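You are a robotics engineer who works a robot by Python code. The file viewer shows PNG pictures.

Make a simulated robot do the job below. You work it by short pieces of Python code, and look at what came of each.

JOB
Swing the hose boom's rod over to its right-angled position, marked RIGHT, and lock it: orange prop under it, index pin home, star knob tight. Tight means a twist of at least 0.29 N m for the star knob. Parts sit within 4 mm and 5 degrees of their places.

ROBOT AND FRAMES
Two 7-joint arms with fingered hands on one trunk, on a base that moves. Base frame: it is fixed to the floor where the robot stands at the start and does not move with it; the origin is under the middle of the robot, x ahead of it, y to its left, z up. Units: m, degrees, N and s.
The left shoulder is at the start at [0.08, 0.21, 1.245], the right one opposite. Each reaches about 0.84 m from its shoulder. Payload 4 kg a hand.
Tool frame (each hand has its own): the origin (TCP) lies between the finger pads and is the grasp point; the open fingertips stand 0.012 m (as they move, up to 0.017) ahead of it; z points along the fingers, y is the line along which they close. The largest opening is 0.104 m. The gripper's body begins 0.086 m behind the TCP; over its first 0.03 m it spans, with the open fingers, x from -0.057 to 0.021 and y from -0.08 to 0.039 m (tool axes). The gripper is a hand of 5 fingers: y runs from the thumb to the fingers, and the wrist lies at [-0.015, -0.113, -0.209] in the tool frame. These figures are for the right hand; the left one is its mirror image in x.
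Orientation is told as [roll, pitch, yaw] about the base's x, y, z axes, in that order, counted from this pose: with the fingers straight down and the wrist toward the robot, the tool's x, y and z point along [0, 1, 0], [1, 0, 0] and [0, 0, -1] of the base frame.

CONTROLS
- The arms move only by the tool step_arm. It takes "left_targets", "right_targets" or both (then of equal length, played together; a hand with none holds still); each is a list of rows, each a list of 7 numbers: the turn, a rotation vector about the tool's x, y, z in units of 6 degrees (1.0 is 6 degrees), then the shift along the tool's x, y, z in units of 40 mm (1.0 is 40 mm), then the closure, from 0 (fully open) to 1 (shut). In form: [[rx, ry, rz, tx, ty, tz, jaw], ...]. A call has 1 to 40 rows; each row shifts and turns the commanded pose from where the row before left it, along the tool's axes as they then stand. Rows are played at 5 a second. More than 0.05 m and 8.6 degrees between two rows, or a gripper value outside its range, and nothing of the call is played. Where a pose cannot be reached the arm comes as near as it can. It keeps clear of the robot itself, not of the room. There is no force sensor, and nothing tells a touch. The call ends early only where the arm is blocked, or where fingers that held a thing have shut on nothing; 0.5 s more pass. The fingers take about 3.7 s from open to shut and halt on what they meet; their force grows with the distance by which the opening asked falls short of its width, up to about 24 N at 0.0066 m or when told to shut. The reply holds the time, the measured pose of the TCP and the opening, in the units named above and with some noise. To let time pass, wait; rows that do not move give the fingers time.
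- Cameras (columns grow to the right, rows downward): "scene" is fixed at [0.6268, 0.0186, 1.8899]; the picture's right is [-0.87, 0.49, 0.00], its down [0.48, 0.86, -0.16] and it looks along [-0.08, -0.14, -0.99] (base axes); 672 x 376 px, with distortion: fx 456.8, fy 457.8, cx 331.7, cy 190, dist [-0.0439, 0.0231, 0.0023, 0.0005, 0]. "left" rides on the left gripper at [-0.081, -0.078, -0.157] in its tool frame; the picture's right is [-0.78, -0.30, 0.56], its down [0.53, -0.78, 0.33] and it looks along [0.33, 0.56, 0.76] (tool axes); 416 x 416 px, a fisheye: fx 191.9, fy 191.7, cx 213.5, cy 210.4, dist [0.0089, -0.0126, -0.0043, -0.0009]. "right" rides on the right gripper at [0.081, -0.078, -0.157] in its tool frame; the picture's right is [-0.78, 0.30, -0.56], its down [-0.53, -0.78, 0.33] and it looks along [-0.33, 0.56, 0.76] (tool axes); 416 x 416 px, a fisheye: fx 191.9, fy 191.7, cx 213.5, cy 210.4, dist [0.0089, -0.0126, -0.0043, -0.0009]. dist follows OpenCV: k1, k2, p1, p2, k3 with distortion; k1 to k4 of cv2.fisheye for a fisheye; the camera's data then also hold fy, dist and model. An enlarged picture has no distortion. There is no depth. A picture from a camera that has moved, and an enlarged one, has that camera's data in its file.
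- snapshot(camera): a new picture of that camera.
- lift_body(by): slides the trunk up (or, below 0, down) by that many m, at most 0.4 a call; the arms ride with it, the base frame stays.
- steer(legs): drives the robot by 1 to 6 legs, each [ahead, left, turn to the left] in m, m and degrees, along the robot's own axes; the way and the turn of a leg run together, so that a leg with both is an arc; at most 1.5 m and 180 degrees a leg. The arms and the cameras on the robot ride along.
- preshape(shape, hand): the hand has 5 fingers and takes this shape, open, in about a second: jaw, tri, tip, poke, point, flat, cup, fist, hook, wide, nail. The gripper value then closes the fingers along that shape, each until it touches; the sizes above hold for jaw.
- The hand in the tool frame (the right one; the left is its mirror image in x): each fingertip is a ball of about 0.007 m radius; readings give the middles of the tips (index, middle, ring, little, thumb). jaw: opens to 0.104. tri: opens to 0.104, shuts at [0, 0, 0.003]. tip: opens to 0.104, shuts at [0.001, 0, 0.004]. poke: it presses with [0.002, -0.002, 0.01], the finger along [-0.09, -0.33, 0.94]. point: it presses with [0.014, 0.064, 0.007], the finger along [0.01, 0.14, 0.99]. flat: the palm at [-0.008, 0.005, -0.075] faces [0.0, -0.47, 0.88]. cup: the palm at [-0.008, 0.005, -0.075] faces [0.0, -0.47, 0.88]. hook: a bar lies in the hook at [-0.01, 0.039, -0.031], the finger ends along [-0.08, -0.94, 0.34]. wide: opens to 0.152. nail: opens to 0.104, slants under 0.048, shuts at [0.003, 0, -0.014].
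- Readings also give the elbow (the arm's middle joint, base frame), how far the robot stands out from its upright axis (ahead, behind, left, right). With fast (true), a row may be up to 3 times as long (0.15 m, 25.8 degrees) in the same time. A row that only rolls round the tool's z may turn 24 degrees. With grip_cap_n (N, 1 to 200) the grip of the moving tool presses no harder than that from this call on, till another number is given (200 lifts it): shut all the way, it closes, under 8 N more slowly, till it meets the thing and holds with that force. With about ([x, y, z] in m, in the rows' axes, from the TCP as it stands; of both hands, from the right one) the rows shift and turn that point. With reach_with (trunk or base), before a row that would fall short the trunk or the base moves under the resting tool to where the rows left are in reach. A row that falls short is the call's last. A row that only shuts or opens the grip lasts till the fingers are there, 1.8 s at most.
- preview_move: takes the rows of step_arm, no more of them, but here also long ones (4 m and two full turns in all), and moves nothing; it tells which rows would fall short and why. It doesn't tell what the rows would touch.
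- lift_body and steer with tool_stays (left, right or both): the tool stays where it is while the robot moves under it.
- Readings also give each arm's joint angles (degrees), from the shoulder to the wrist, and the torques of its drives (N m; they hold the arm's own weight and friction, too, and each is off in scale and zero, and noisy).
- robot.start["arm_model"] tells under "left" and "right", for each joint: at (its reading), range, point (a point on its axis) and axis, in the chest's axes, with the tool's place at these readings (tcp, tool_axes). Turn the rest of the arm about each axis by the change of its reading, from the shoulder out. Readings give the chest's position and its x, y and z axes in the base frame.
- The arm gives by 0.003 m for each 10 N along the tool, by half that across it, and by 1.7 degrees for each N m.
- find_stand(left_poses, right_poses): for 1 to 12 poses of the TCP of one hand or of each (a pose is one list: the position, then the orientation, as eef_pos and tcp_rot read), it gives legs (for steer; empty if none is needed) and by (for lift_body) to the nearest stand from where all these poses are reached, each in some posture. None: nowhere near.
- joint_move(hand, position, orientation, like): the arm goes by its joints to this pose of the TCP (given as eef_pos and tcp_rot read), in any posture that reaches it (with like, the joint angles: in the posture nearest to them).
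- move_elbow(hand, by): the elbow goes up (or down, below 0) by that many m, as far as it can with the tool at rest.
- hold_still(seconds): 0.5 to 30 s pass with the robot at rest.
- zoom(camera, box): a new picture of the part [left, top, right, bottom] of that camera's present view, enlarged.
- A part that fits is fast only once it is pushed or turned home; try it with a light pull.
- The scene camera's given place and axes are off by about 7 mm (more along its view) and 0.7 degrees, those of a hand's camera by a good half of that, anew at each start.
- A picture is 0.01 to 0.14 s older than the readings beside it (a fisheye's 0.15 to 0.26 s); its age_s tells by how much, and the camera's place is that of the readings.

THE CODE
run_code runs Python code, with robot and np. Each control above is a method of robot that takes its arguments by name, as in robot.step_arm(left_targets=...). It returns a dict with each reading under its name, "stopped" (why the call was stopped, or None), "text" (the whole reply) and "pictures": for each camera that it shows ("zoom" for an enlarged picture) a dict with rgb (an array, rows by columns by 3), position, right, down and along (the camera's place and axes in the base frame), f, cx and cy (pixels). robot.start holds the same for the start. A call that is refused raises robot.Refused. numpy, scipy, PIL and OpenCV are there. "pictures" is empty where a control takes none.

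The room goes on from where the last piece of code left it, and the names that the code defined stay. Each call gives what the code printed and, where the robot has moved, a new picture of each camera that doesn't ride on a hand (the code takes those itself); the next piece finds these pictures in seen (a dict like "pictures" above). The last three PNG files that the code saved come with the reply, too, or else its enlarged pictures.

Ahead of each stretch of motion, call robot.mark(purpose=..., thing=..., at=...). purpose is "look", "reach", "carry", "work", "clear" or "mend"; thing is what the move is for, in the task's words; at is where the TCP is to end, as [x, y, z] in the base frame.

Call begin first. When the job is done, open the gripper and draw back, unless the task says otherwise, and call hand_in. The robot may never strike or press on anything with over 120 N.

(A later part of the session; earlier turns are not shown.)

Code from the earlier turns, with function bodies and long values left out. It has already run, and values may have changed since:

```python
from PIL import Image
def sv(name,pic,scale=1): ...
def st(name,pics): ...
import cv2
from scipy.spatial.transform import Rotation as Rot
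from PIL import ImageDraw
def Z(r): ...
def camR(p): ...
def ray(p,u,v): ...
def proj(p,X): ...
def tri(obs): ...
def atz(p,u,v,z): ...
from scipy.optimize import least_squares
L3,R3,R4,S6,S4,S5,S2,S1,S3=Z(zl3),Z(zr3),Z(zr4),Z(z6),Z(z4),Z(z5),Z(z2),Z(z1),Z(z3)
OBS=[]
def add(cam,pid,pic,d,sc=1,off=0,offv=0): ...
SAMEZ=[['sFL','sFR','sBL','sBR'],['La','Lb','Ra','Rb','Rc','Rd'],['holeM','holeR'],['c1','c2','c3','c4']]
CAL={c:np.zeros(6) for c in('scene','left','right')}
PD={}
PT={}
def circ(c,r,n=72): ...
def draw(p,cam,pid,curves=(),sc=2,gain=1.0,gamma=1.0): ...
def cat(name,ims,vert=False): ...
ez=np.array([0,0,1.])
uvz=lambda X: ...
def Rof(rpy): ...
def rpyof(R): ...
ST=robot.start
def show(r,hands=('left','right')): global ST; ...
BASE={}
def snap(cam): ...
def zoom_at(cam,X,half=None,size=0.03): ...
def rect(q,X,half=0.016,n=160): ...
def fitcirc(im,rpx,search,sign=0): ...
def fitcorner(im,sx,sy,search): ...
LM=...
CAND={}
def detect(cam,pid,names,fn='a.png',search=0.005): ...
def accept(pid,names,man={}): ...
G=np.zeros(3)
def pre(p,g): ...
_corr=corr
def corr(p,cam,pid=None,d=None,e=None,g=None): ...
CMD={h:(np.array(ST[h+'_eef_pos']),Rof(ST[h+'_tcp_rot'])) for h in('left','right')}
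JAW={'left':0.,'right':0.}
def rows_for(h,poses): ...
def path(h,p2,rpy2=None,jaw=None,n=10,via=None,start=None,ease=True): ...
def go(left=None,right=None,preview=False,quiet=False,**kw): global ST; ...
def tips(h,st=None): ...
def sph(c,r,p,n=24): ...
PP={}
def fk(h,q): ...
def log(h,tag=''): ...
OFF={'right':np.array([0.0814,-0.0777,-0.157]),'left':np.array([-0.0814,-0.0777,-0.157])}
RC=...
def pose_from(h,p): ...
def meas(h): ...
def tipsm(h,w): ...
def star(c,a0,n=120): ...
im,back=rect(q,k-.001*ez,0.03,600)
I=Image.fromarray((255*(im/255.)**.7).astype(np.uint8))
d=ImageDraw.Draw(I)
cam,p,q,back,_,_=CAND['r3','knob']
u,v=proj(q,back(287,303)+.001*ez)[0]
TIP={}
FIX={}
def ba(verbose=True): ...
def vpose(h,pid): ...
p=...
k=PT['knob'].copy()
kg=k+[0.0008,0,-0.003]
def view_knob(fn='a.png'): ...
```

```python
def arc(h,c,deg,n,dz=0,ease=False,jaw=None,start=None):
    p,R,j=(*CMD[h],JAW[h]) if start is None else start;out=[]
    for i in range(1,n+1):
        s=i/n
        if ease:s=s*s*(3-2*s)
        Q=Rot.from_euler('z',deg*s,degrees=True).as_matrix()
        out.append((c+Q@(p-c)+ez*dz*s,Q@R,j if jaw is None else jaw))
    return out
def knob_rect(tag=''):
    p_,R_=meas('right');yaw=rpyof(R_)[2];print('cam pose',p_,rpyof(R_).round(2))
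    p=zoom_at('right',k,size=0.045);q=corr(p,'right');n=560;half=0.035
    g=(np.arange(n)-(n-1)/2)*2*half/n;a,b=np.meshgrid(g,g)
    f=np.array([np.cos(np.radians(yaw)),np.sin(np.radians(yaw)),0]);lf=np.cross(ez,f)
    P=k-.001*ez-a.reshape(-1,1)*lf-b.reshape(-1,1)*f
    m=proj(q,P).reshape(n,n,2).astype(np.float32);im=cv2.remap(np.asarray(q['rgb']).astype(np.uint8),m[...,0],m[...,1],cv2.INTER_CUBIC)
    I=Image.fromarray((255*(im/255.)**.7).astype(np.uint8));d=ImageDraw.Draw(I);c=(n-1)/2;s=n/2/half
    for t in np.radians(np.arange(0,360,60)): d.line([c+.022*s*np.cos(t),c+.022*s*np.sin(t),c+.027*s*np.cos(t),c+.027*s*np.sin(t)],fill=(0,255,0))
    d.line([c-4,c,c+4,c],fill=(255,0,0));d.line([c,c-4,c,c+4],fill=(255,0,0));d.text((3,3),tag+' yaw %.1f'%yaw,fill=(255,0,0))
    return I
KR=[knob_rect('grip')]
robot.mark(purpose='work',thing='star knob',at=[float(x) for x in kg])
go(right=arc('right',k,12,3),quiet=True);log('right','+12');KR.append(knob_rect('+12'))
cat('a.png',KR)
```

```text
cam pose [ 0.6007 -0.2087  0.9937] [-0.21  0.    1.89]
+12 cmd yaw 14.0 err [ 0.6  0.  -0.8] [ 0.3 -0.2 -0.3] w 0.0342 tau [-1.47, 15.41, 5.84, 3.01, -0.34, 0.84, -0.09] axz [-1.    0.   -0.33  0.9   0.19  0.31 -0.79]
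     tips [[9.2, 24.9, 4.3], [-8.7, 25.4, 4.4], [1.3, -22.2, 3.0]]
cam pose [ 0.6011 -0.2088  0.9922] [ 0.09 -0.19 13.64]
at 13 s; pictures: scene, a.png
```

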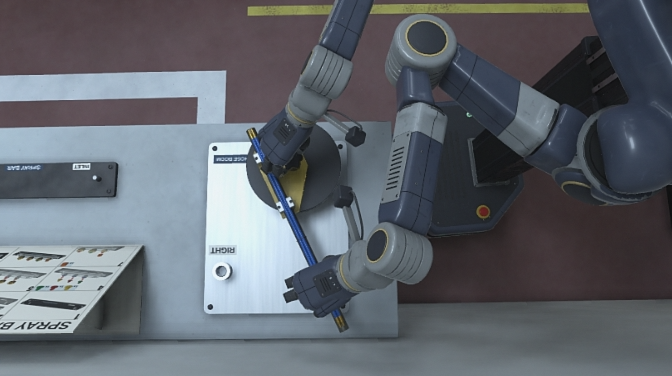

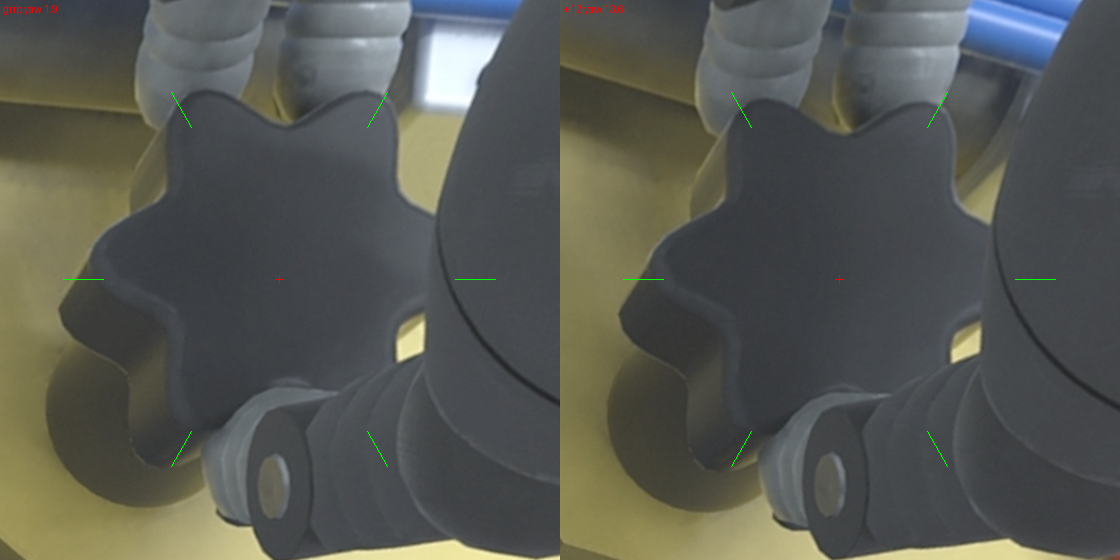

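```python
go(right=arc('right',k,36,5),quiet=True);log('right','+48');KR.append(knob_rect('+48'))
go(right=arc('right',k,46,6),quiet=True);log('right','+94');KR.append(knob_rect('+94'))
cat('a.png',KR[1:]);show(ST,['right'])
```

```text
+48 cmd yaw 50.0 err [1.1 0.2 1. ] [-0.1 -0.4  0.2] w 0.0338 tau [-2.47, 14.04, 4.81, 3.76, 0.92, 0.73, -0.02] axz [-1.    0.   -0.32  0.88  0.17 -0.23 -0.8 ]
     tips [[9.2, 24.9, 4.3], [-8.7, 25.4, 4.4], [0.7, -22.4, 2.5]]
cam pose [ 0.6011 -0.2083  0.9925] [-0.18 -0.34 50.26]
+94 cmd yaw 96.0 err [1.4 0.4 1.2] [ 0.2 -0.1  0.2] w 0.0338 tau [-2.2, 17.27, 3.21, 3.91, 1.28, -0.04, -0.05] axz [-1.    0.   -0.19  0.85  0.05 -0.6  -0.8 ]
     tips [[9.2, 24.9, 4.3], [-8.7, 25.4, 4.4], [1.4, -23.9, 2.9]]
cam pose [ 0.6006 -0.2076  0.9925] [ 0.18 -0.09 96.13]
t 15.8 stopped None base [0.0631, -0.0852, -24.1] chest [0.0666, -0.0872, 1.2459]
right [0.5997, -0.2081, 0.9936] [0.2, -0.1, 96.2] w 0.0338 tri elbow [0.3327, -0.3873, 1.1813] v=-0.183
   q [-12.1, 79.2, -59.7, 25.9, 95.0, -89.8, -85.1] tau [-2.2, 17.27, 3.21, 3.91, 1.28, -0.04, -0.05]
   tips [[0.0092, 0.0249, 0.0043], [-0.0087, 0.0254, 0.0044], [-0.025, -0.0043, -0.0654], [-0.0373, -0.006, -0.0699], [0.0014, -0.0239, 0.0029]]
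at 16 s; pictures: scene, a.png
```

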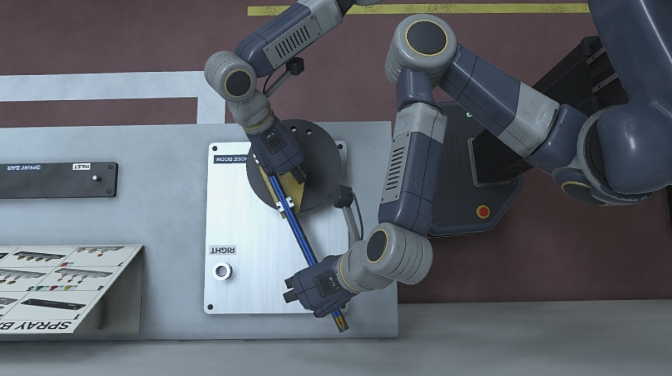

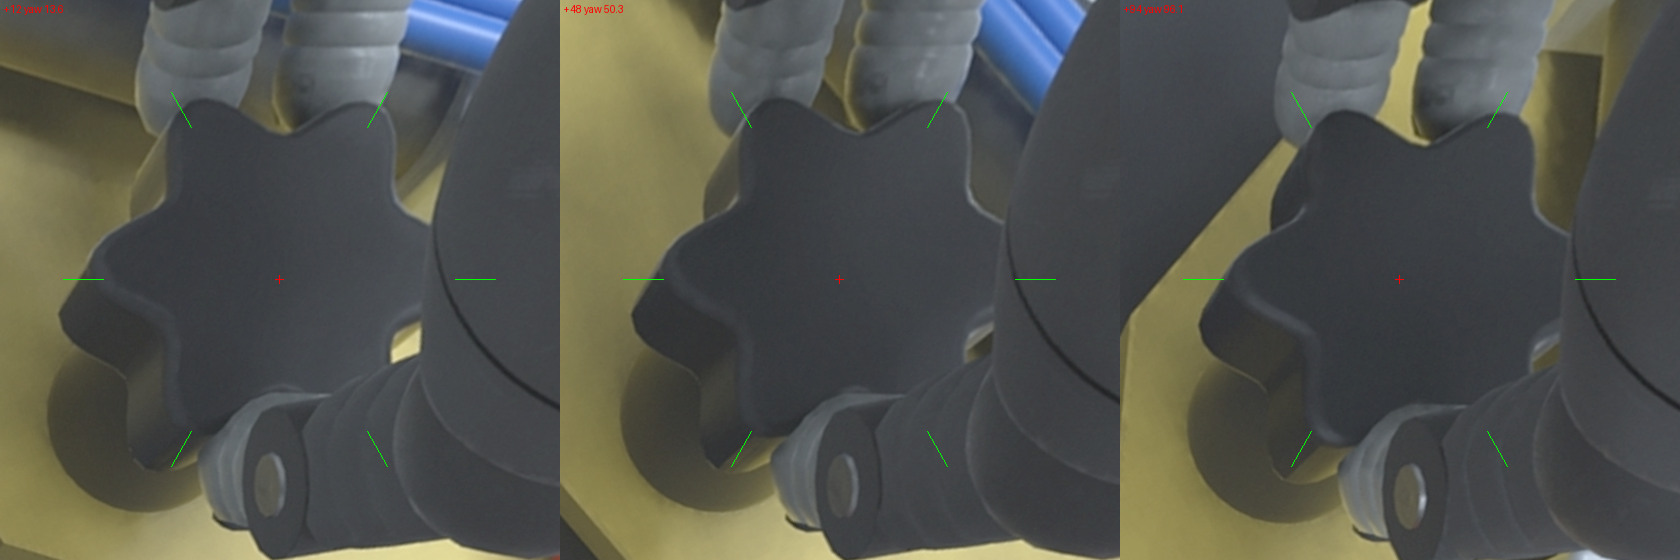

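```python
detect('right','r4',list(LM),'b.png')
p=zoom_at('right',PT['pin0']-.012*ez,size=0.025);PP['pin_r4']=p
p0=PT['pin0'];cv=[circ(p0-0.0015*ez,.0108,36),circ(p0-0.016*ez,.0105,36),circ(p0-0.031*ez,.0085,24),[p0]]
cat('a.png',[draw(BASE['right'],'right',None),draw(p,'right',None,cv)])
```

```text
r4 c1 [3.9 2.2] r 3.24 | r4 c2 [3.4 4.1] r 3.16 | r4 c3 [-4.1  1.1] r 3.16 | r4 c4 [2.9 1.4] r 3.08 | r4 holeM [ 2.9 -3.1] r 6.56 | r4 holeR [ 4.2 -3.3] r 6.76 | r4 sockR [-0.8  6.1] r 18.76 | r4 sockL [-7.4 -2.2] r 18.11 | r4 Ra [4.3 1.1] r 0.48 | r4 Rb [0.6 1.8] r 0.48 | r4 Rc [-2.1  2.3] r 0.48 | r4 Rd [-4.  1.] r 0.48 | r4 La [-5.8 -2.9] r 0.48 | r4 Lb [-3.5  0.5] r 0.48 | r4 Lc [ 2.3 -1.6] r 0.48 | r4 Ld [3.3 0.3] r 0.48 |
at 16 s; pictures: b.png, a.png
```

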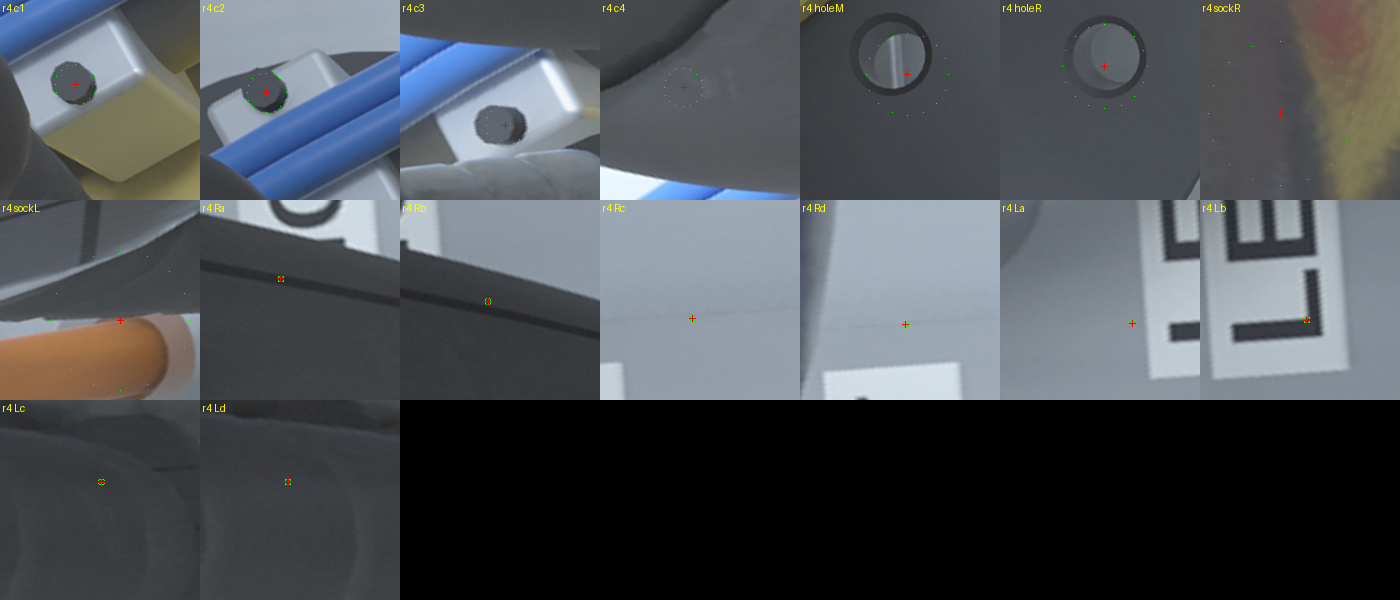

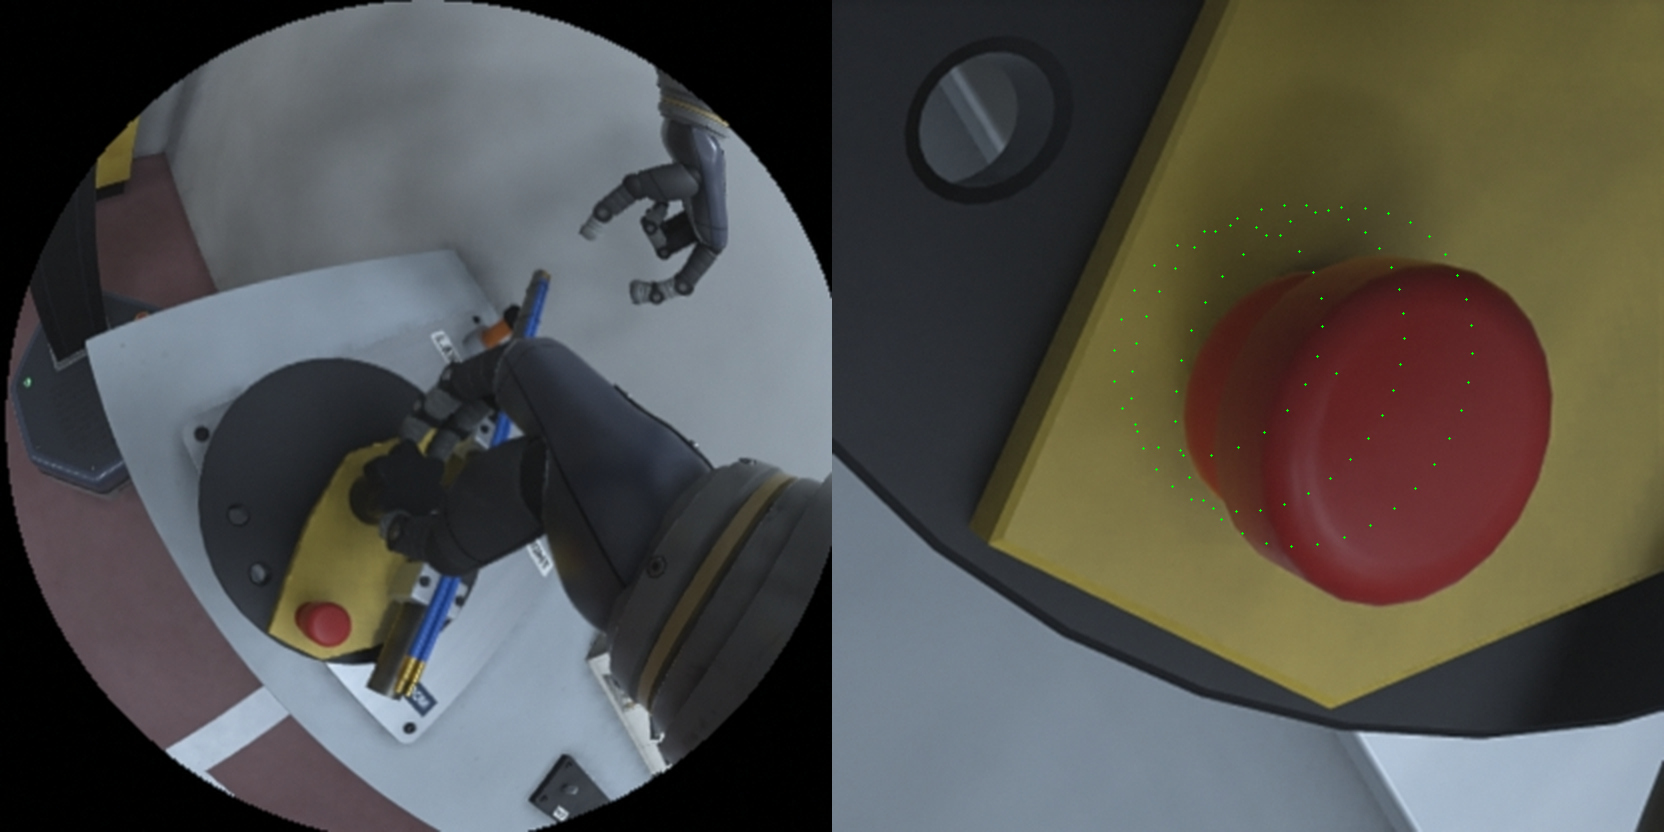

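```python
ST=robot.hold_still(seconds=0.5);log('right','still')
detect('right','r4',list(LM),'b.png')
p=zoom_at('right',PT['pin0']-.012*ez,size=0.025);PP['pin_r4']=p
cat('a.png',[knob_rect('still'),draw(p,'right',None,cv)])
```

```text
still cmd yaw 96.0 err [1.4 0.4 1.2] [ 0.2  0.  -0.1] w 0.0338 tau [-1.6, 16.19, 3.17, 4.15, 1.18, 0.06, 0.02] axz [-1.    0.   -0.19  0.85  0.05 -0.6  -0.8 ]
     tips [[9.2, 24.9, 4.3], [-8.7, 25.4, 4.4], [2.0, -22.9, 3.3]]
r4 c1 [ 1.5 -1. ] r 3.24 | r4 c2 [ 1.1 -1.1] r 3.16 | r4 c3 [ 1.  -2.2] r 3.2 | r4 c4 [3.4 0.7] r 3.04 | r4 holeM [ 2.2 -0.8] r 6.64 | r4 holeR [ 2.  -0.8] r 6.64 | r4 sockR [0.7 3.5] r 18.37 | r4 sockL [-1.2 -4.1] r 18.57 | r4 Ra [ 4.5 -0.7] r 0.48 | r4 Rb [ 4.1 -3.6] r 0.48 | r4 Rc [ 1.5 -2.1] r 0.48 | r4 Rd [ 1.3 -2.2] r 0.48 | r4 La [ 2.  -2.6] r 0.48 | r4 Lb [ 1.9 -2.4] r 0.48 | r4 Lc [ 1.8 -2.8] r 0.48 | r4 Ld [ 4.1 -1.2] r 0.48 | 
cam pose [ 0.6006 -0.2086  0.9931] [ 0.25  0.05 96.  ]
at 16 s; pictures: scene, b.png, a.png
```

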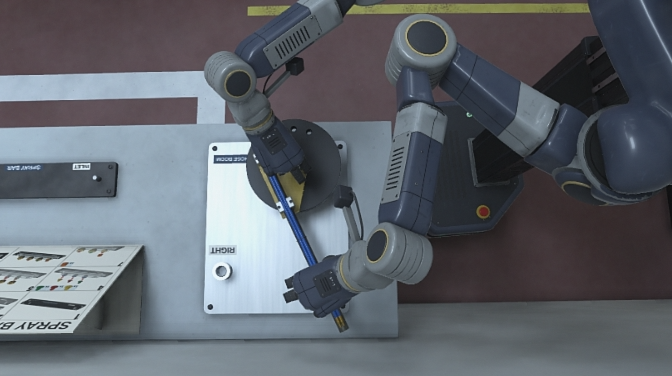

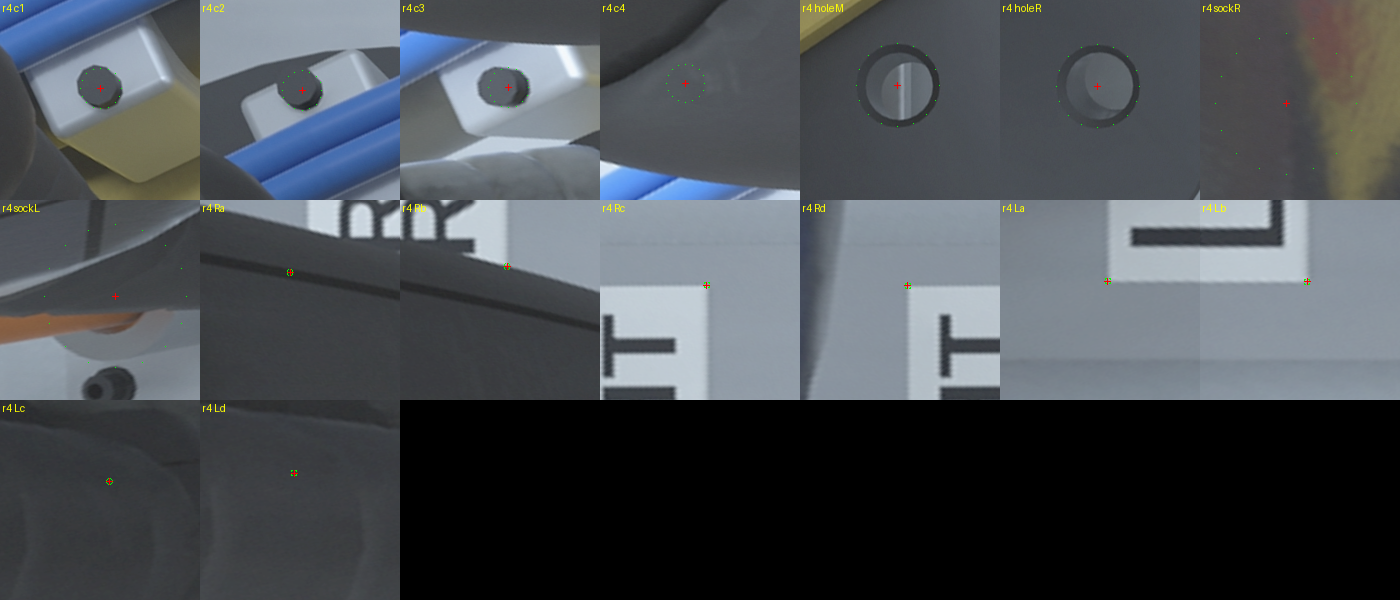

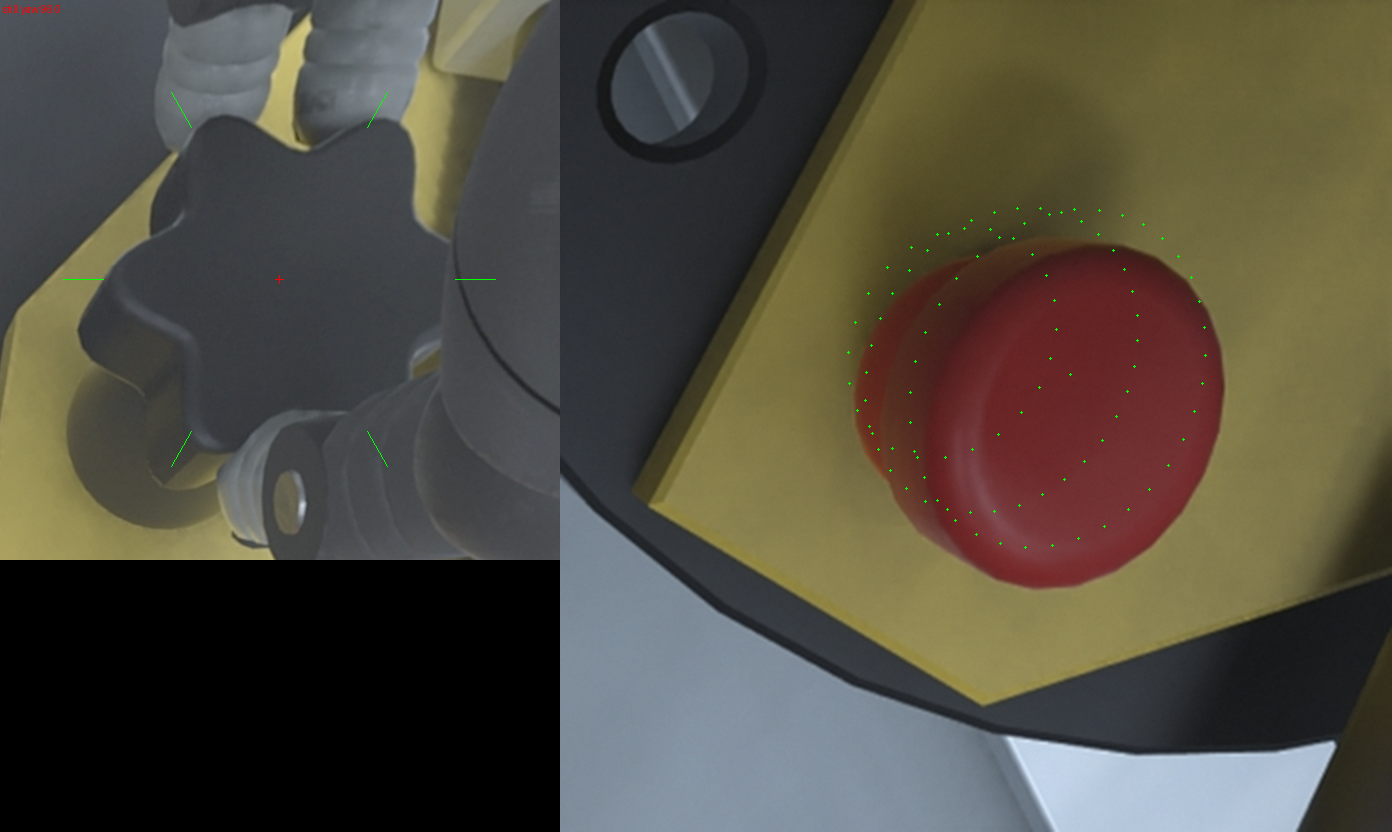

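```python
accept('r4',['holeM','holeR','Rc','Rd','La','Lb'],man={'c1':(98,85),'c2':(98,87),'c3':(97,86)})
add('right','r4',PP['pin_r4'],dict(pin0=(527,412)),2)
ba()
for h,pid in(('right','r3'),('right','r4'),('left','l2')):
    p,R=vpose(h,pid);print(pid,p,rpyof(R))
print(CMD['right'][0],CMD['left'][0])
k=PT['knob'].copy()
for n in('pin0','holeM','holeR','sockL','sockR'):
    d=PT[n]-k;print(n,np.hypot(*d[:2]),np.degrees(np.arctan2(d[1],d[0])))
d0=(PT['c3']+PT['c4']-PT['c1']-PT['c2']);d0[2]=0;d0/=np.linalg.norm(d0);n0=np.cross(d0,ez)
offs=np.dot((PT['c3']+PT['c4']+PT['c1']+PT['c2'])/4-k,n0);print(np.degrees(np.arctan2(d0[1],d0[0])),offs,np.dot(PT['sockL']-k,n0),np.dot(PT['sockL']-k,d0))
def rodpt(s,ang=0,z=0.962):
    X=k+Rot.from_euler('z',ang,degrees=True).apply(offs*n0+s*d0);X[2]=z;return X
def ring(s,ang=0,z=0.962,r=0.01):
    nn=Rot.from_euler('z',ang,degrees=True).apply(n0);t=np.linspace(0,2*np.pi,30,endpoint=False);return rodpt(s,ang,z)+r*(np.outer(np.cos(t),nn)+np.outer(np.sin(t),ez))
snap('left');p=zoom_at('left',rodpt(.22),size=0.06)
cv=[ring(s) for s in(.2,.24,.3)]+[circ(PT['sockL']+ez*.053,.018,36),circ(PT['sockL']+ez*.042,.017,36)]
cat('a.png',[draw(p,'left','l2',cv,gamma=.7),draw(R4,'right','r0',cv,gamma=.7)])
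```

```text
scene [-0.1915 -0.3104 -0.2874] [-2.4647 -2.6064 14.6466] sd [2.5 2.5 2.1]
left [ 0.0012  0.0315 -0.236 ] [-2.3508  2.2024  2.944 ] sd [0.6 0.6 0.8]
right [ 0.3725  0.3296 -0.0454] [ 4.6749  5.6846 -0.2321] sd [0.5 0.5 0.6]
G [-1.6175 -1.0085] 0.014703658792335914
c1 [ 0.634  -0.2466  0.9783] sd [0.7 0.7 0.7]
c2 [ 0.6599 -0.2481  0.9784] sd [0.7 0.7 0.7]
c3 [ 0.64   -0.1368  0.9785] sd [0.7 0.6 0.7]
c4 [ 0.6659 -0.1383  0.9784] sd [0.7 0.7 0.7]
holeM [ 0.5623 -0.2784  0.9384] sd [0.7 0.7 0.8]
holeR [ 0.5366 -0.2563  0.9384] sd [0.7 0.6 0.8]
knob [ 0.5991 -0.2094  0.9952] sd [0.7 0.7 0.9]
pin0 [ 0.5948 -0.2874  0.9794] sd [0.7 0.7 0.9]
sBL [0.6504 0.0973 0.8735] sd [1.  1.1 1.2]
sBR [ 0.9015 -0.0374  0.8733] sd [1.4 1.1 1.2]
sFL [ 0.4852 -0.211   0.8734] sd [0.8 0.8 1.2]
sFR [ 0.7365 -0.3456  0.8734] sd [1.2 1.1 1.2]
sockL [0.6635 0.0519 0.8958] sd [0.9 1.  1.1]
sockR [ 0.8411 -0.0908  0.8957] sd [1.2 1.  1. ]
rms 0.38488251125972306 []
{'l0': ([-0.05, -0.06, -0.02], [-0.4, 0.0, -0.6]), 'l1': ([-0.13, -0.04, -0.15], [-0.8, 1.9, -0.7]), 'l2': ([-0.02, -0.03, 0.05], [0.2, 0.0, 0.7]), 'r0': ([-0.05, 0.1, -0.02], [-0.1, 0.2, 0.4]), 'r1': ([-0.03, -0.0, 0.0], [-0.7, -0.9, -0.4]), 'r2': ([0.07, -0.04, -0.0], [1.0, -0.0, 1.5]), 'r3': ([0.13, 0.07, 0.09], [1.5, 0.8, 0.2]), 'r4': ([0.12, 0.02, -0.04], [-1.0, -0.6, -0.1])}
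r3 [ 0.5976 -0.2089  0.9931] [-0.1732 -0.0543  1.9366]
r4 [ 0.5993 -0.2082  0.993 ] [ 0.2452 -0.044  96.0884]
l2 [0.6596 0.0163 1.0784] [-0.3827  0.1769 -3.2674]
[ 0.5983 -0.2085  0.9924] [0.6606 0.0169 1.0784]
pin0 0.07819380907654985 -93.14383553347285
holeM 0.07818730061760511 -118.07928600521834
holeR 0.07810554441044419 -143.0722397357102
sockL 0.26909918985234443 76.14567620055107
sockR 0.26944866579915044 26.100485278457544
86.86360221042274 0.04986273123974712 0.0500454619609381 0.2644046628112001
at 16 s; pictures: a.png
```

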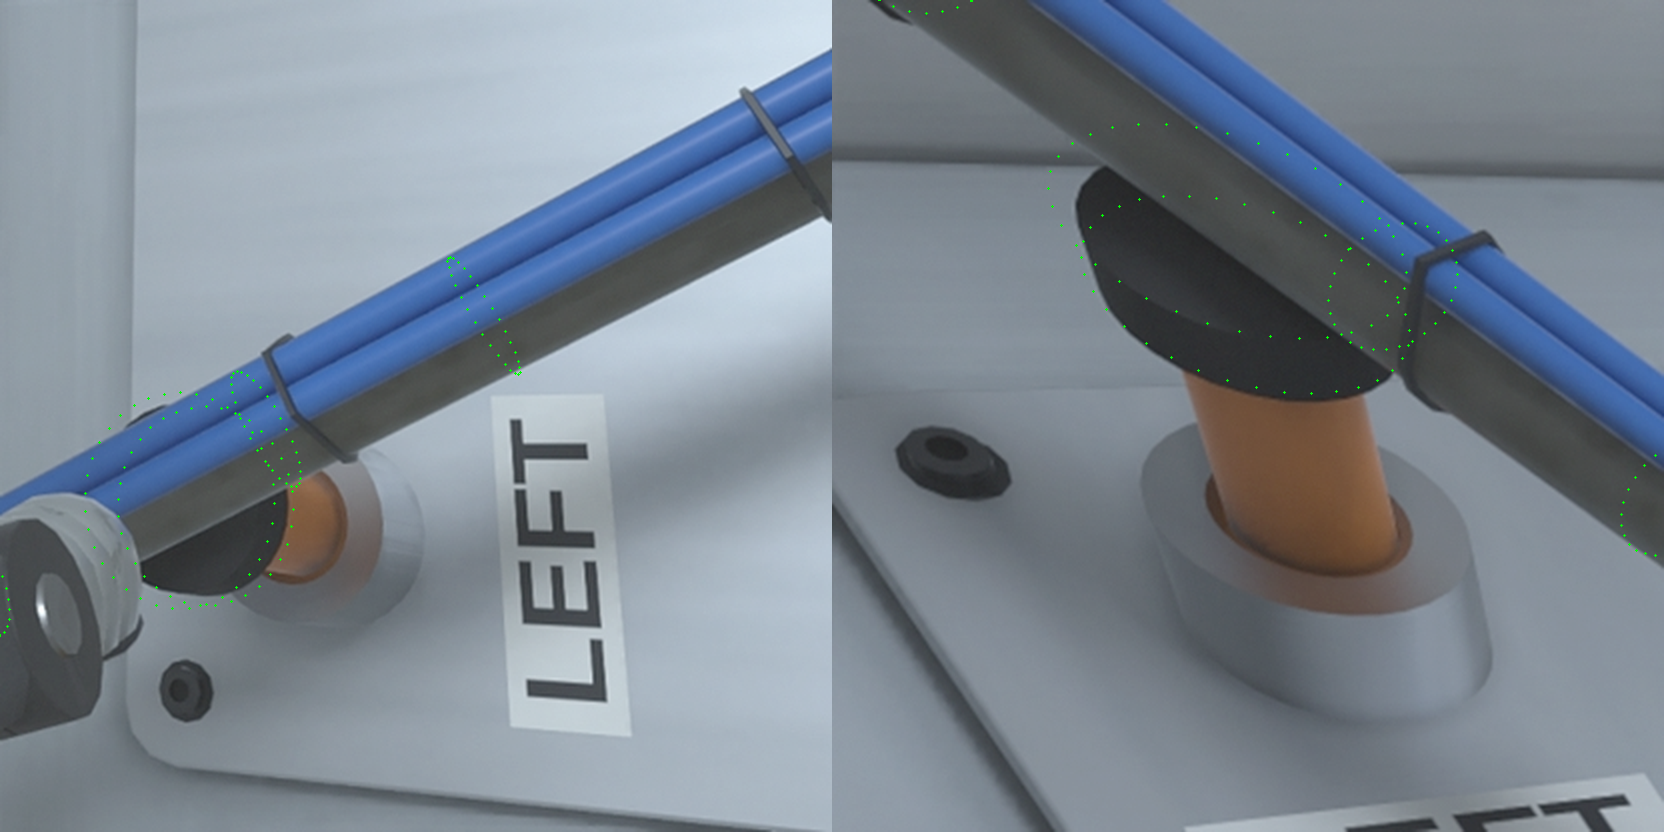

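```python
p0=PT['pin0'].copy()
CMD['right']=(CMD['right'][0]+[0.001,0.0003,0.0004],CMD['right'][1])
CMD['left']=(np.array([0.6596,0.0163,1.0785]),Rof([-0.38,0.18,-3.27]))
YP=10;fP=np.array([np.cos(np.radians(YP)),np.sin(np.radians(YP)),0])
pg=p0-0.005*ez-0.0005*fP
robot.mark(purpose='reach',thing='index pin',at=[float(x) for x in pg])
go(right=[(*CMD['right'],0.5)],quiet=True);log('right','open')
PR=path('right',pg,[0,0,YP],0.5,17,via=[CMD['right'][0]+0.065*ez,pg+0.085*ez])
PR=[(p,R,0.5+0.16*np.clip((i-6)/6,0,1)) for i,(p,R,j) in enumerate(PR)]
YR=np.degrees(np.arctan2(n0[1],n0[0]));SG=0.205
rg=rodpt(SG,0,0.9655)
PL=path('left',rg,[0,0,YR],0.6,17,via=[rg+0.06*ez])
r_=go(PL+PL[-1:]*2,PR+PR[-1:]*2)
def hview(h,X,size=0.04,cv=(),gamma=.7,tipson=True):
    p_,R_=meas(h);p=zoom_at(h,X,size=size);PP['last'+h]=p
    T=p_+tipsm(h,ST[h+'_width'])@R_.T
    print(h,'cam pose',p_,rpyof(R_).round(2),'cmd',CMD[h][0])
    return draw(p,h,None,([sph(t,.007,p,12) for t in T] if tipson else [])+list(cv),gamma=gamma)
cat('a.png',[hview('right',pg,0.035,[circ(p0-0.0015*ez,.0108,36)]),hview('left',rg,0.035,[ring(SG)])])
```

```text
open cmd yaw 96.0 err [ 1.2 -0.3 -0.4] [ 0.2 -0.1 -0.1] w 0.0518 tau [-0.55, 18.17, 3.25, 3.21, 0.77, -0.01, -0.08] axz [-1.    0.   -0.19  0.85  0.05 -0.6  -0.8 ]
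     tips [[9.4, 32.8, 3.5], [-9.2, 33.6, 4.9], [-0.8, -33.8, 3.6]]
t 22.3 stopped None base [0.0631, -0.0852, -24.0] chest [0.0663, -0.0871, 1.2449]
left [0.6606, -0.0068, 0.9666] [0.0, 0.0, -3.3] w 0.0418 tri elbow [0.3322, -0.1977, 1.1752] v=-0.016
   q [-39.4, 76.2, 94.3, 104.4, -47.3, -64.1, -51.6] tau [-0.31, 9.45, -5.03, 1.49, 0.67, 0.44, 0.06]
   tips [[-0.0085, 0.0285, 0.0039], [0.0085, 0.0282, 0.0045], [0.0246, -0.0073, -0.0563], [0.0356, -0.0076, -0.062], [0.0004, -0.0289, 0.0029]]
right [0.594, -0.2895, 0.9752] [0.4, -0.1, 10.0] w 0.0353 tri elbow [0.2471, -0.5063, 1.1287] v=-0.328
   q [16.4, 68.5, -76.0, 79.4, 50.4, -65.0, 26.8] tau [-1.17, 14.02, 5.29, 3.09, -0.26, 0.83, 0.0]
   tips [[0.0084, 0.0245, 0.0044], [-0.0091, 0.0235, 0.0036], [-0.0253, -0.0068, -0.056], [-0.0363, -0.008, -0.0622], [0.0001, -0.0262, 0.0029]]
   err left [0.5 0.6 1.1] [ 0.    0.   -0.16]
   err right [-0.3 -2.   0.8] [ 0.4 -0.1 -0. ]
right cam pose [ 0.5943 -0.2888  0.975 ] [ 0.46 -0.04  9.96] cmd [ 0.5943 -0.2875  0.9744]
left cam pose [ 0.6628 -0.0077  0.9647] [ 0.01 -0.03 -3.32] cmd [ 0.6601 -0.0074  0.9655]
at 22 s; pictures: scene, a.png
```

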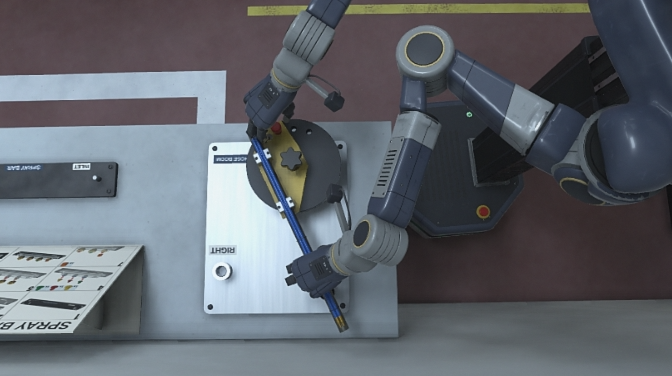

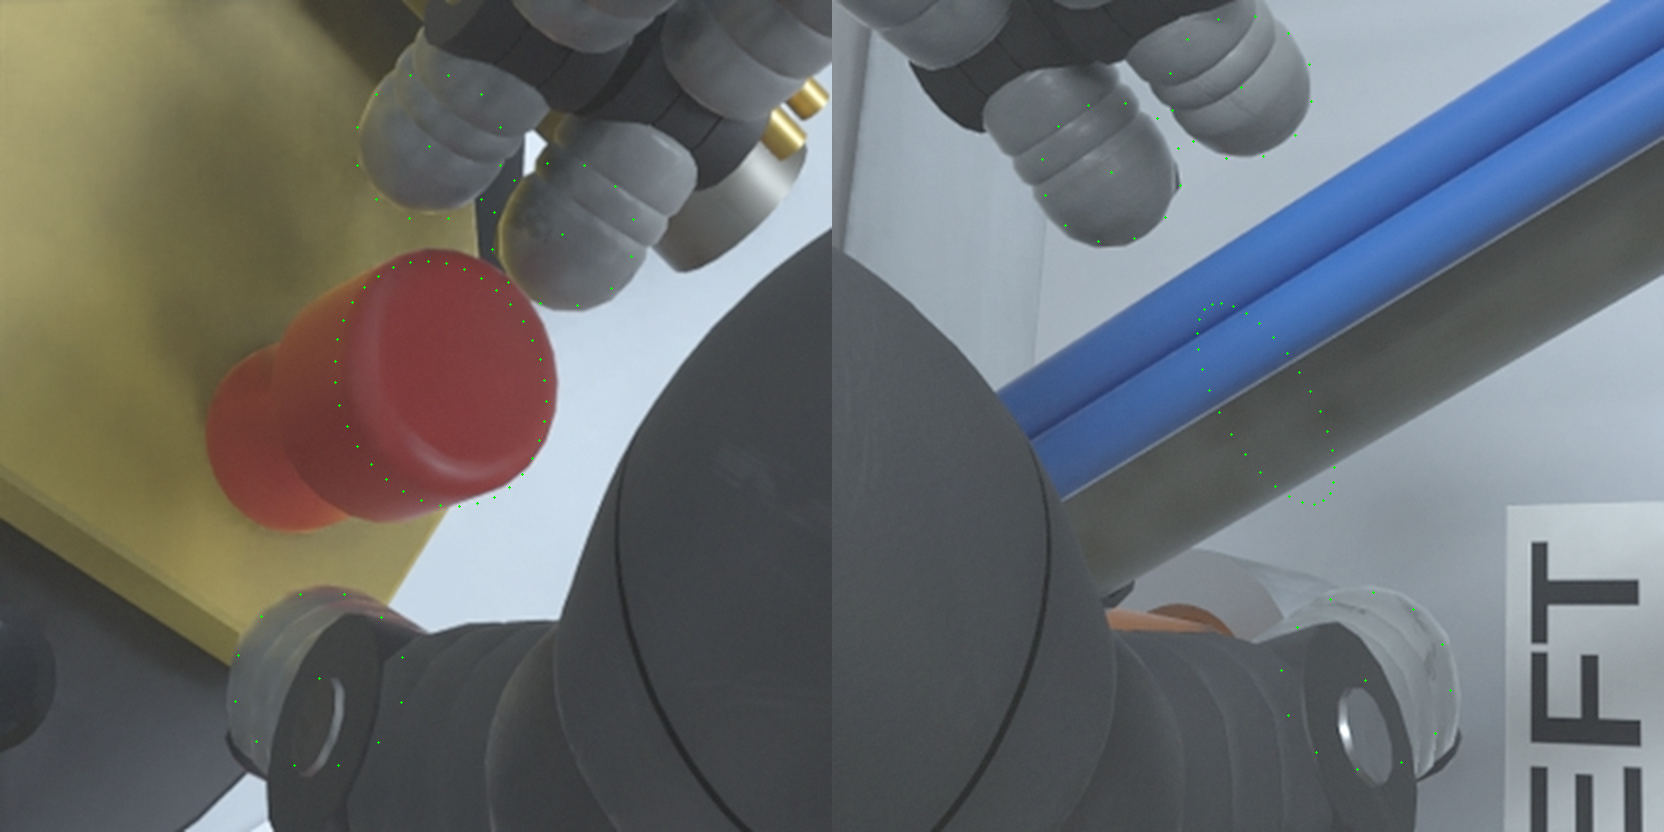

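```python
STATIC=['holeM','holeR','sockR','sockL','Ra','Rb','Rc','Rd','La','Lb','Lc','Ld']
def localize(h,pid,names,man={}):
    ob=[]
    for n in list(names)+list(man):
        cam,p,q,back,x,y=CAND[(pid,n)]
        if n in man:x,y=man[n]
        ob.append((p,n,proj(q,back(x,y))[0]))
    def f(e):
        r=[]
        for p,n,uv in ob:r+=list((proj(corr(p,h,None,e=e),PT[n])[0]-uv)/0.7)
        return np.r_[r,e[:3]/np.radians(.15),e[3:]/.001]
    s=least_squares(f,np.zeros(6),x_scale=.001,loss='cauchy',f_scale=3);PD[pid]=s.x
    p,R=pose_from(h,_corr(ob[0][0],h,None,np.zeros(6),s.x))
    print(pid,'pose',p,rpyof(R).round(2),'cmd',CMD[h][0],rpyof(CMD[h][1]).round(2),'res',{o[1]:round(float(np.hypot(*e))*.7,1) for o,e in zip(ob,s.fun[:-6].reshape(-1,2))})
    return p,R
detect('right','r5',STATIC+['c1','c3'],'a.png',search=.004);detect('left','l5',STATIC+['c3','c4'],'b.png',search=.004)
```

```text
r5 holeM [1.3 0.2] r 6.68 | r5 holeR [1.2 0.3] r 6.68 | r5 sockR [1.8 0.9] r 18.89 | r5 sockL [1.4 1.7] r 18.89 | r5 Ra [1.7 0.9] r 0.48 | r5 Rb [1.5 0.9] r 0.48 | r5 Rc [1.8 0.8] r 0.48 | r5 Rd [1.8 0.8] r 0.48 | r5 La [1.3 1.6] r 0.48 | r5 Lb [1.2 1.4] r 0.48 | r5 Lc [1.5 1.3] r 0.48 | r5 Ld [1.5 1.3] r 0.48 | r5 c1 [0.3 0.5] r 3.24 | r5 c3 [0. 0.] r 3.24 | 
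l5 sockR [1.3 0.3] r 18.83 | l5 sockL [-2.3  3.4] r 18.31 | l5 Ra [1.8 0.6] r 0.48 | l5 Rb [1.7 0.6] r 0.48 | l5 Rc [1.6 0.8] r 0.48 | l5 Rd [1.6 0.7] r 0.48 | l5 La [ 3.3 -0.8] r 0.48 | l5 Lb [ 3.5 -0.5] r 0.48 | l5 Lc [ 2.9 -0.2] r 0.48 | l5 Ld [ 2.7 -0.5] r 0.48 | l5 c3 [1.7 1.8] r 3.24 | l5 c4 [1.1 2. ] r 3.2 |
at 22 s; pictures: a.png, b.png
```

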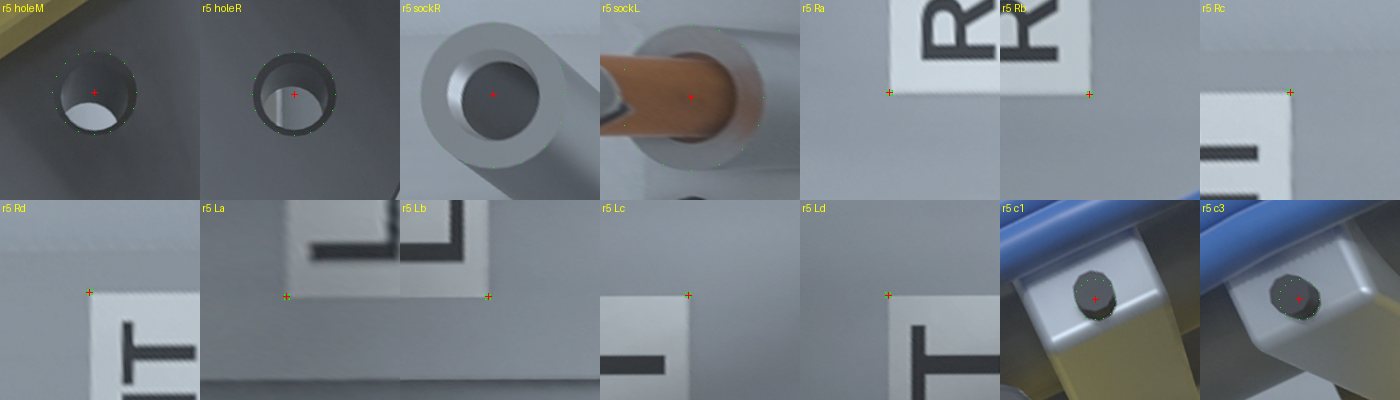

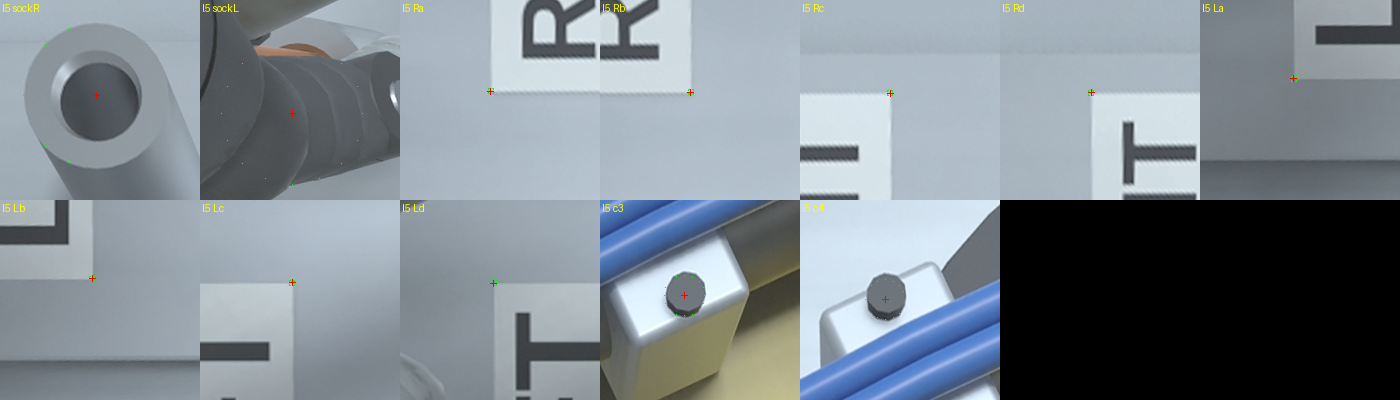

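```python
accept('r5',STATIC,man={'c1':(93,90),'c3':(89,94)})
accept('l5',['sockR','Ra','Rb','Rc','Rd','La','Lb','Lc','Ld'],man={'c3':(86,91),'c4':(87,92)})
add('right','r5',PP['lastright'],dict(ri5=(431,141),rm5=(571,238),rt5=(316,672)),2)
add('left','l5',PP['lastleft'],dict(li5=(1240,86),lm5=(1110,176),lt5=(1372,676)),2,832)
for h,pid in(('left','l5'),('right','r5')):
    for n,t in zip('imt',tipsm(h,ST[h+'_width'])): TIP[h[0]+n+'5']=(h,pid,PP['last'+h],t)
u,v=proj(corr(PP['lastright'],'right'),p0)[0];OBS.append(('right','r5',PP['lastright'],'pin0',u+4.5,v-6))
import time;t0=time.time();ba();print(time.time()-t0)
for h,pid in(('right','r5'),('left','l5')):
    p,R=vpose(h,pid);print(pid,p,rpyof(R),CMD[h][0])
```

```text
scene [-0.2197 -0.3478 -0.2466] [-2.0547 -2.9228 13.3086] sd [2.4 2.5 2. ]
left [ 0.0152  0.0486 -0.195 ] [-2.4674  2.2256  2.335 ] sd [0.5 0.5 0.7]
right [ 0.3643  0.3529 -0.0155] [ 4.5106  5.8298 -0.1706] sd [0.4 0.4 0.6]
G [-1.337  -0.8199] 0.012337486825174672
c1 [ 0.6346 -0.2468  0.9779] sd [0.6 0.5 0.7]
c2 [ 0.6605 -0.2482  0.978 ] sd [0.6 0.6 0.7]
c3 [ 0.6406 -0.1367  0.9781] sd [0.6 0.5 0.7]
c4 [ 0.6666 -0.1383  0.9781] sd [0.6 0.6 0.7]
holeM [ 0.5627 -0.2785  0.9379] sd [0.6 0.6 0.8]
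holeR [ 0.5371 -0.2564  0.938 ] sd [0.6 0.6 0.8]
knob [ 0.5996 -0.2094  0.9949] sd [0.6 0.6 0.8]
pin0 [ 0.5951 -0.2877  0.9793] sd [0.6 0.6 0.8]
sBL [0.6513 0.0978 0.8728] sd [0.9 0.9 1.1]
sBR [ 0.9029 -0.0373  0.8726] sd [1.3 1.  1.1]
sFL [ 0.4856 -0.211   0.8727] sd [0.7 0.7 1.1]
sFR [ 0.7373 -0.3461  0.8727] sd [1.1 1.  1.1]
sockL [0.6644 0.0523 0.8951] sd [0.8 0.8 1. ]
sockR [ 0.8423 -0.0909  0.8951] sd [1.  0.8 0.9]
rms 0.3699142830914179 []
{'l0': ([-0.06, -0.09, -0.03], [-0.5, 0.1, -0.5]), 'l1': ([-0.11, -0.05, -0.16], [-1.0, 1.9, -0.4]), 'l2': ([0.01, -0.09, 0.05], [0.2, -0.3, 1.5]), 'l5': ([-0.1, 0.04, 0.0], [-0.1, 0.9, -2.6]), 'r0': ([-0.05, 0.1, -0.02], [0.1, 0.2, 0.2]), 'r1': ([-0.03, 0.01, 0.02], [-0.6, -0.9, -0.4]), 'r2': ([0.08, -0.05, 0.01], [1.2, -0.5, 1.7]), 'r3': ([0.13, 0.06, 0.09], [1.6, 0.3, 0.5]), 'r4': ([0.09, 0.02, -0.04], [-0.7, -0.5, -0.1]), 'r5': ([-0.0, 0.06, 0.01], [-0.6, 0.9, 0.4])}
12.161665678024292
r5 [ 0.5937 -0.2892  0.9742] [ 0.423  -0.0781  9.9336] [ 0.5943 -0.2875  0.9744]
l5 [ 0.6603 -0.0079  0.9663] [ 0.0086  0.0747 -3.2741] [ 0.6601 -0.0074  0.9655]
at 22 s; pictures: none, as the robot has not moved
```

```python
k=PT['knob'].copy();p0=PT['pin0'].copy()
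CMD['right']=vpose('right','r5');CMD['left']=vpose('left','l5')
pg=p0-0.005*ez-0.0005*fP;rg=rodpt(SG,0,0.9655)
PR=path('right',pg,[0,0,YP],0.76,3);PL=path('left',rg,[0,0,YR],0.75,3)
go(PL+[(*PL[-1][:2],1.)],PR+[(*PR[-1][:2],1.)],quiet=True,grip_cap_n=15);log('right','grip');log('left','grip')
a=hview('right',pg,0.035,tipson=False)
robot.mark(purpose='work',thing='index pin',at=[float(x) for x in pg+0.04*ez])
PR=path('right',pg+0.008*ez,n=3);go(right=PR+PR[-1:],quiet=True);log('right','up8')
cat('a.png',[a,hview('right',pg,0.035,tipson=False)])
cat('b.png',[hview('left',rg,0.035,tipson=False)])
```

```text
grip cmd yaw 10.0 err [ 0.6  1.1 -0.6] [-0.1 -0.2  0. ] w 0.0195 tau [-0.53, 14.01, 5.35, 2.93, -0.48, 0.61, -0.05] axz [-1.    0.   -0.36  0.91  0.15  0.28 -0.8 ]
     tips [[7.7, 15.3, 3.4], [-10.4, 16.1, 3.6], [0.8, -11.7, 2.2]]
grip cmd yaw -3.1 err [-1.2  2.4 -1.5] [ 0.1  0.1 -0.3] w 0.0176 tau [-0.47, 9.98, -5.58, 1.94, 0.6, 0.53, 0.04] axz [ 1.   -0.    0.24  0.97  0.01  0.48  0.8 ]
     tips [[-8.8, 13.1, 4.0], [8.9, 15.0, 3.0], [0.2, -15.2, 0.9]]
right cam pose [ 0.5954 -0.2862  0.9737] [-0.21  0.02  9.98] cmd [ 0.5946 -0.2878  0.9743]
up8 cmd yaw 10.0 err [ 1.6  0.4 -1.4] [-0.1 -0.2  0. ] w 0.0196 tau [-0.91, 15.02, 5.78, 2.92, -0.38, 0.72, -0.07] axz [-1.    0.   -0.34  0.92  0.15  0.29 -0.8 ]
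     tips [[7.7, 15.3, 3.4], [-10.4, 16.1, 3.6], [1.0, -12.9, 0.5]]
right cam pose [ 0.5952 -0.2878  0.9814] [-0.24  0.01  9.97] cmd [ 0.5946 -0.2878  0.9823]
left cam pose [ 0.6613 -0.0068  0.9641] [-0.07  0.01 -3.42] cmd [ 0.6606 -0.0075  0.9655]
at 25 s; pictures: scene, a.png, b.png
```

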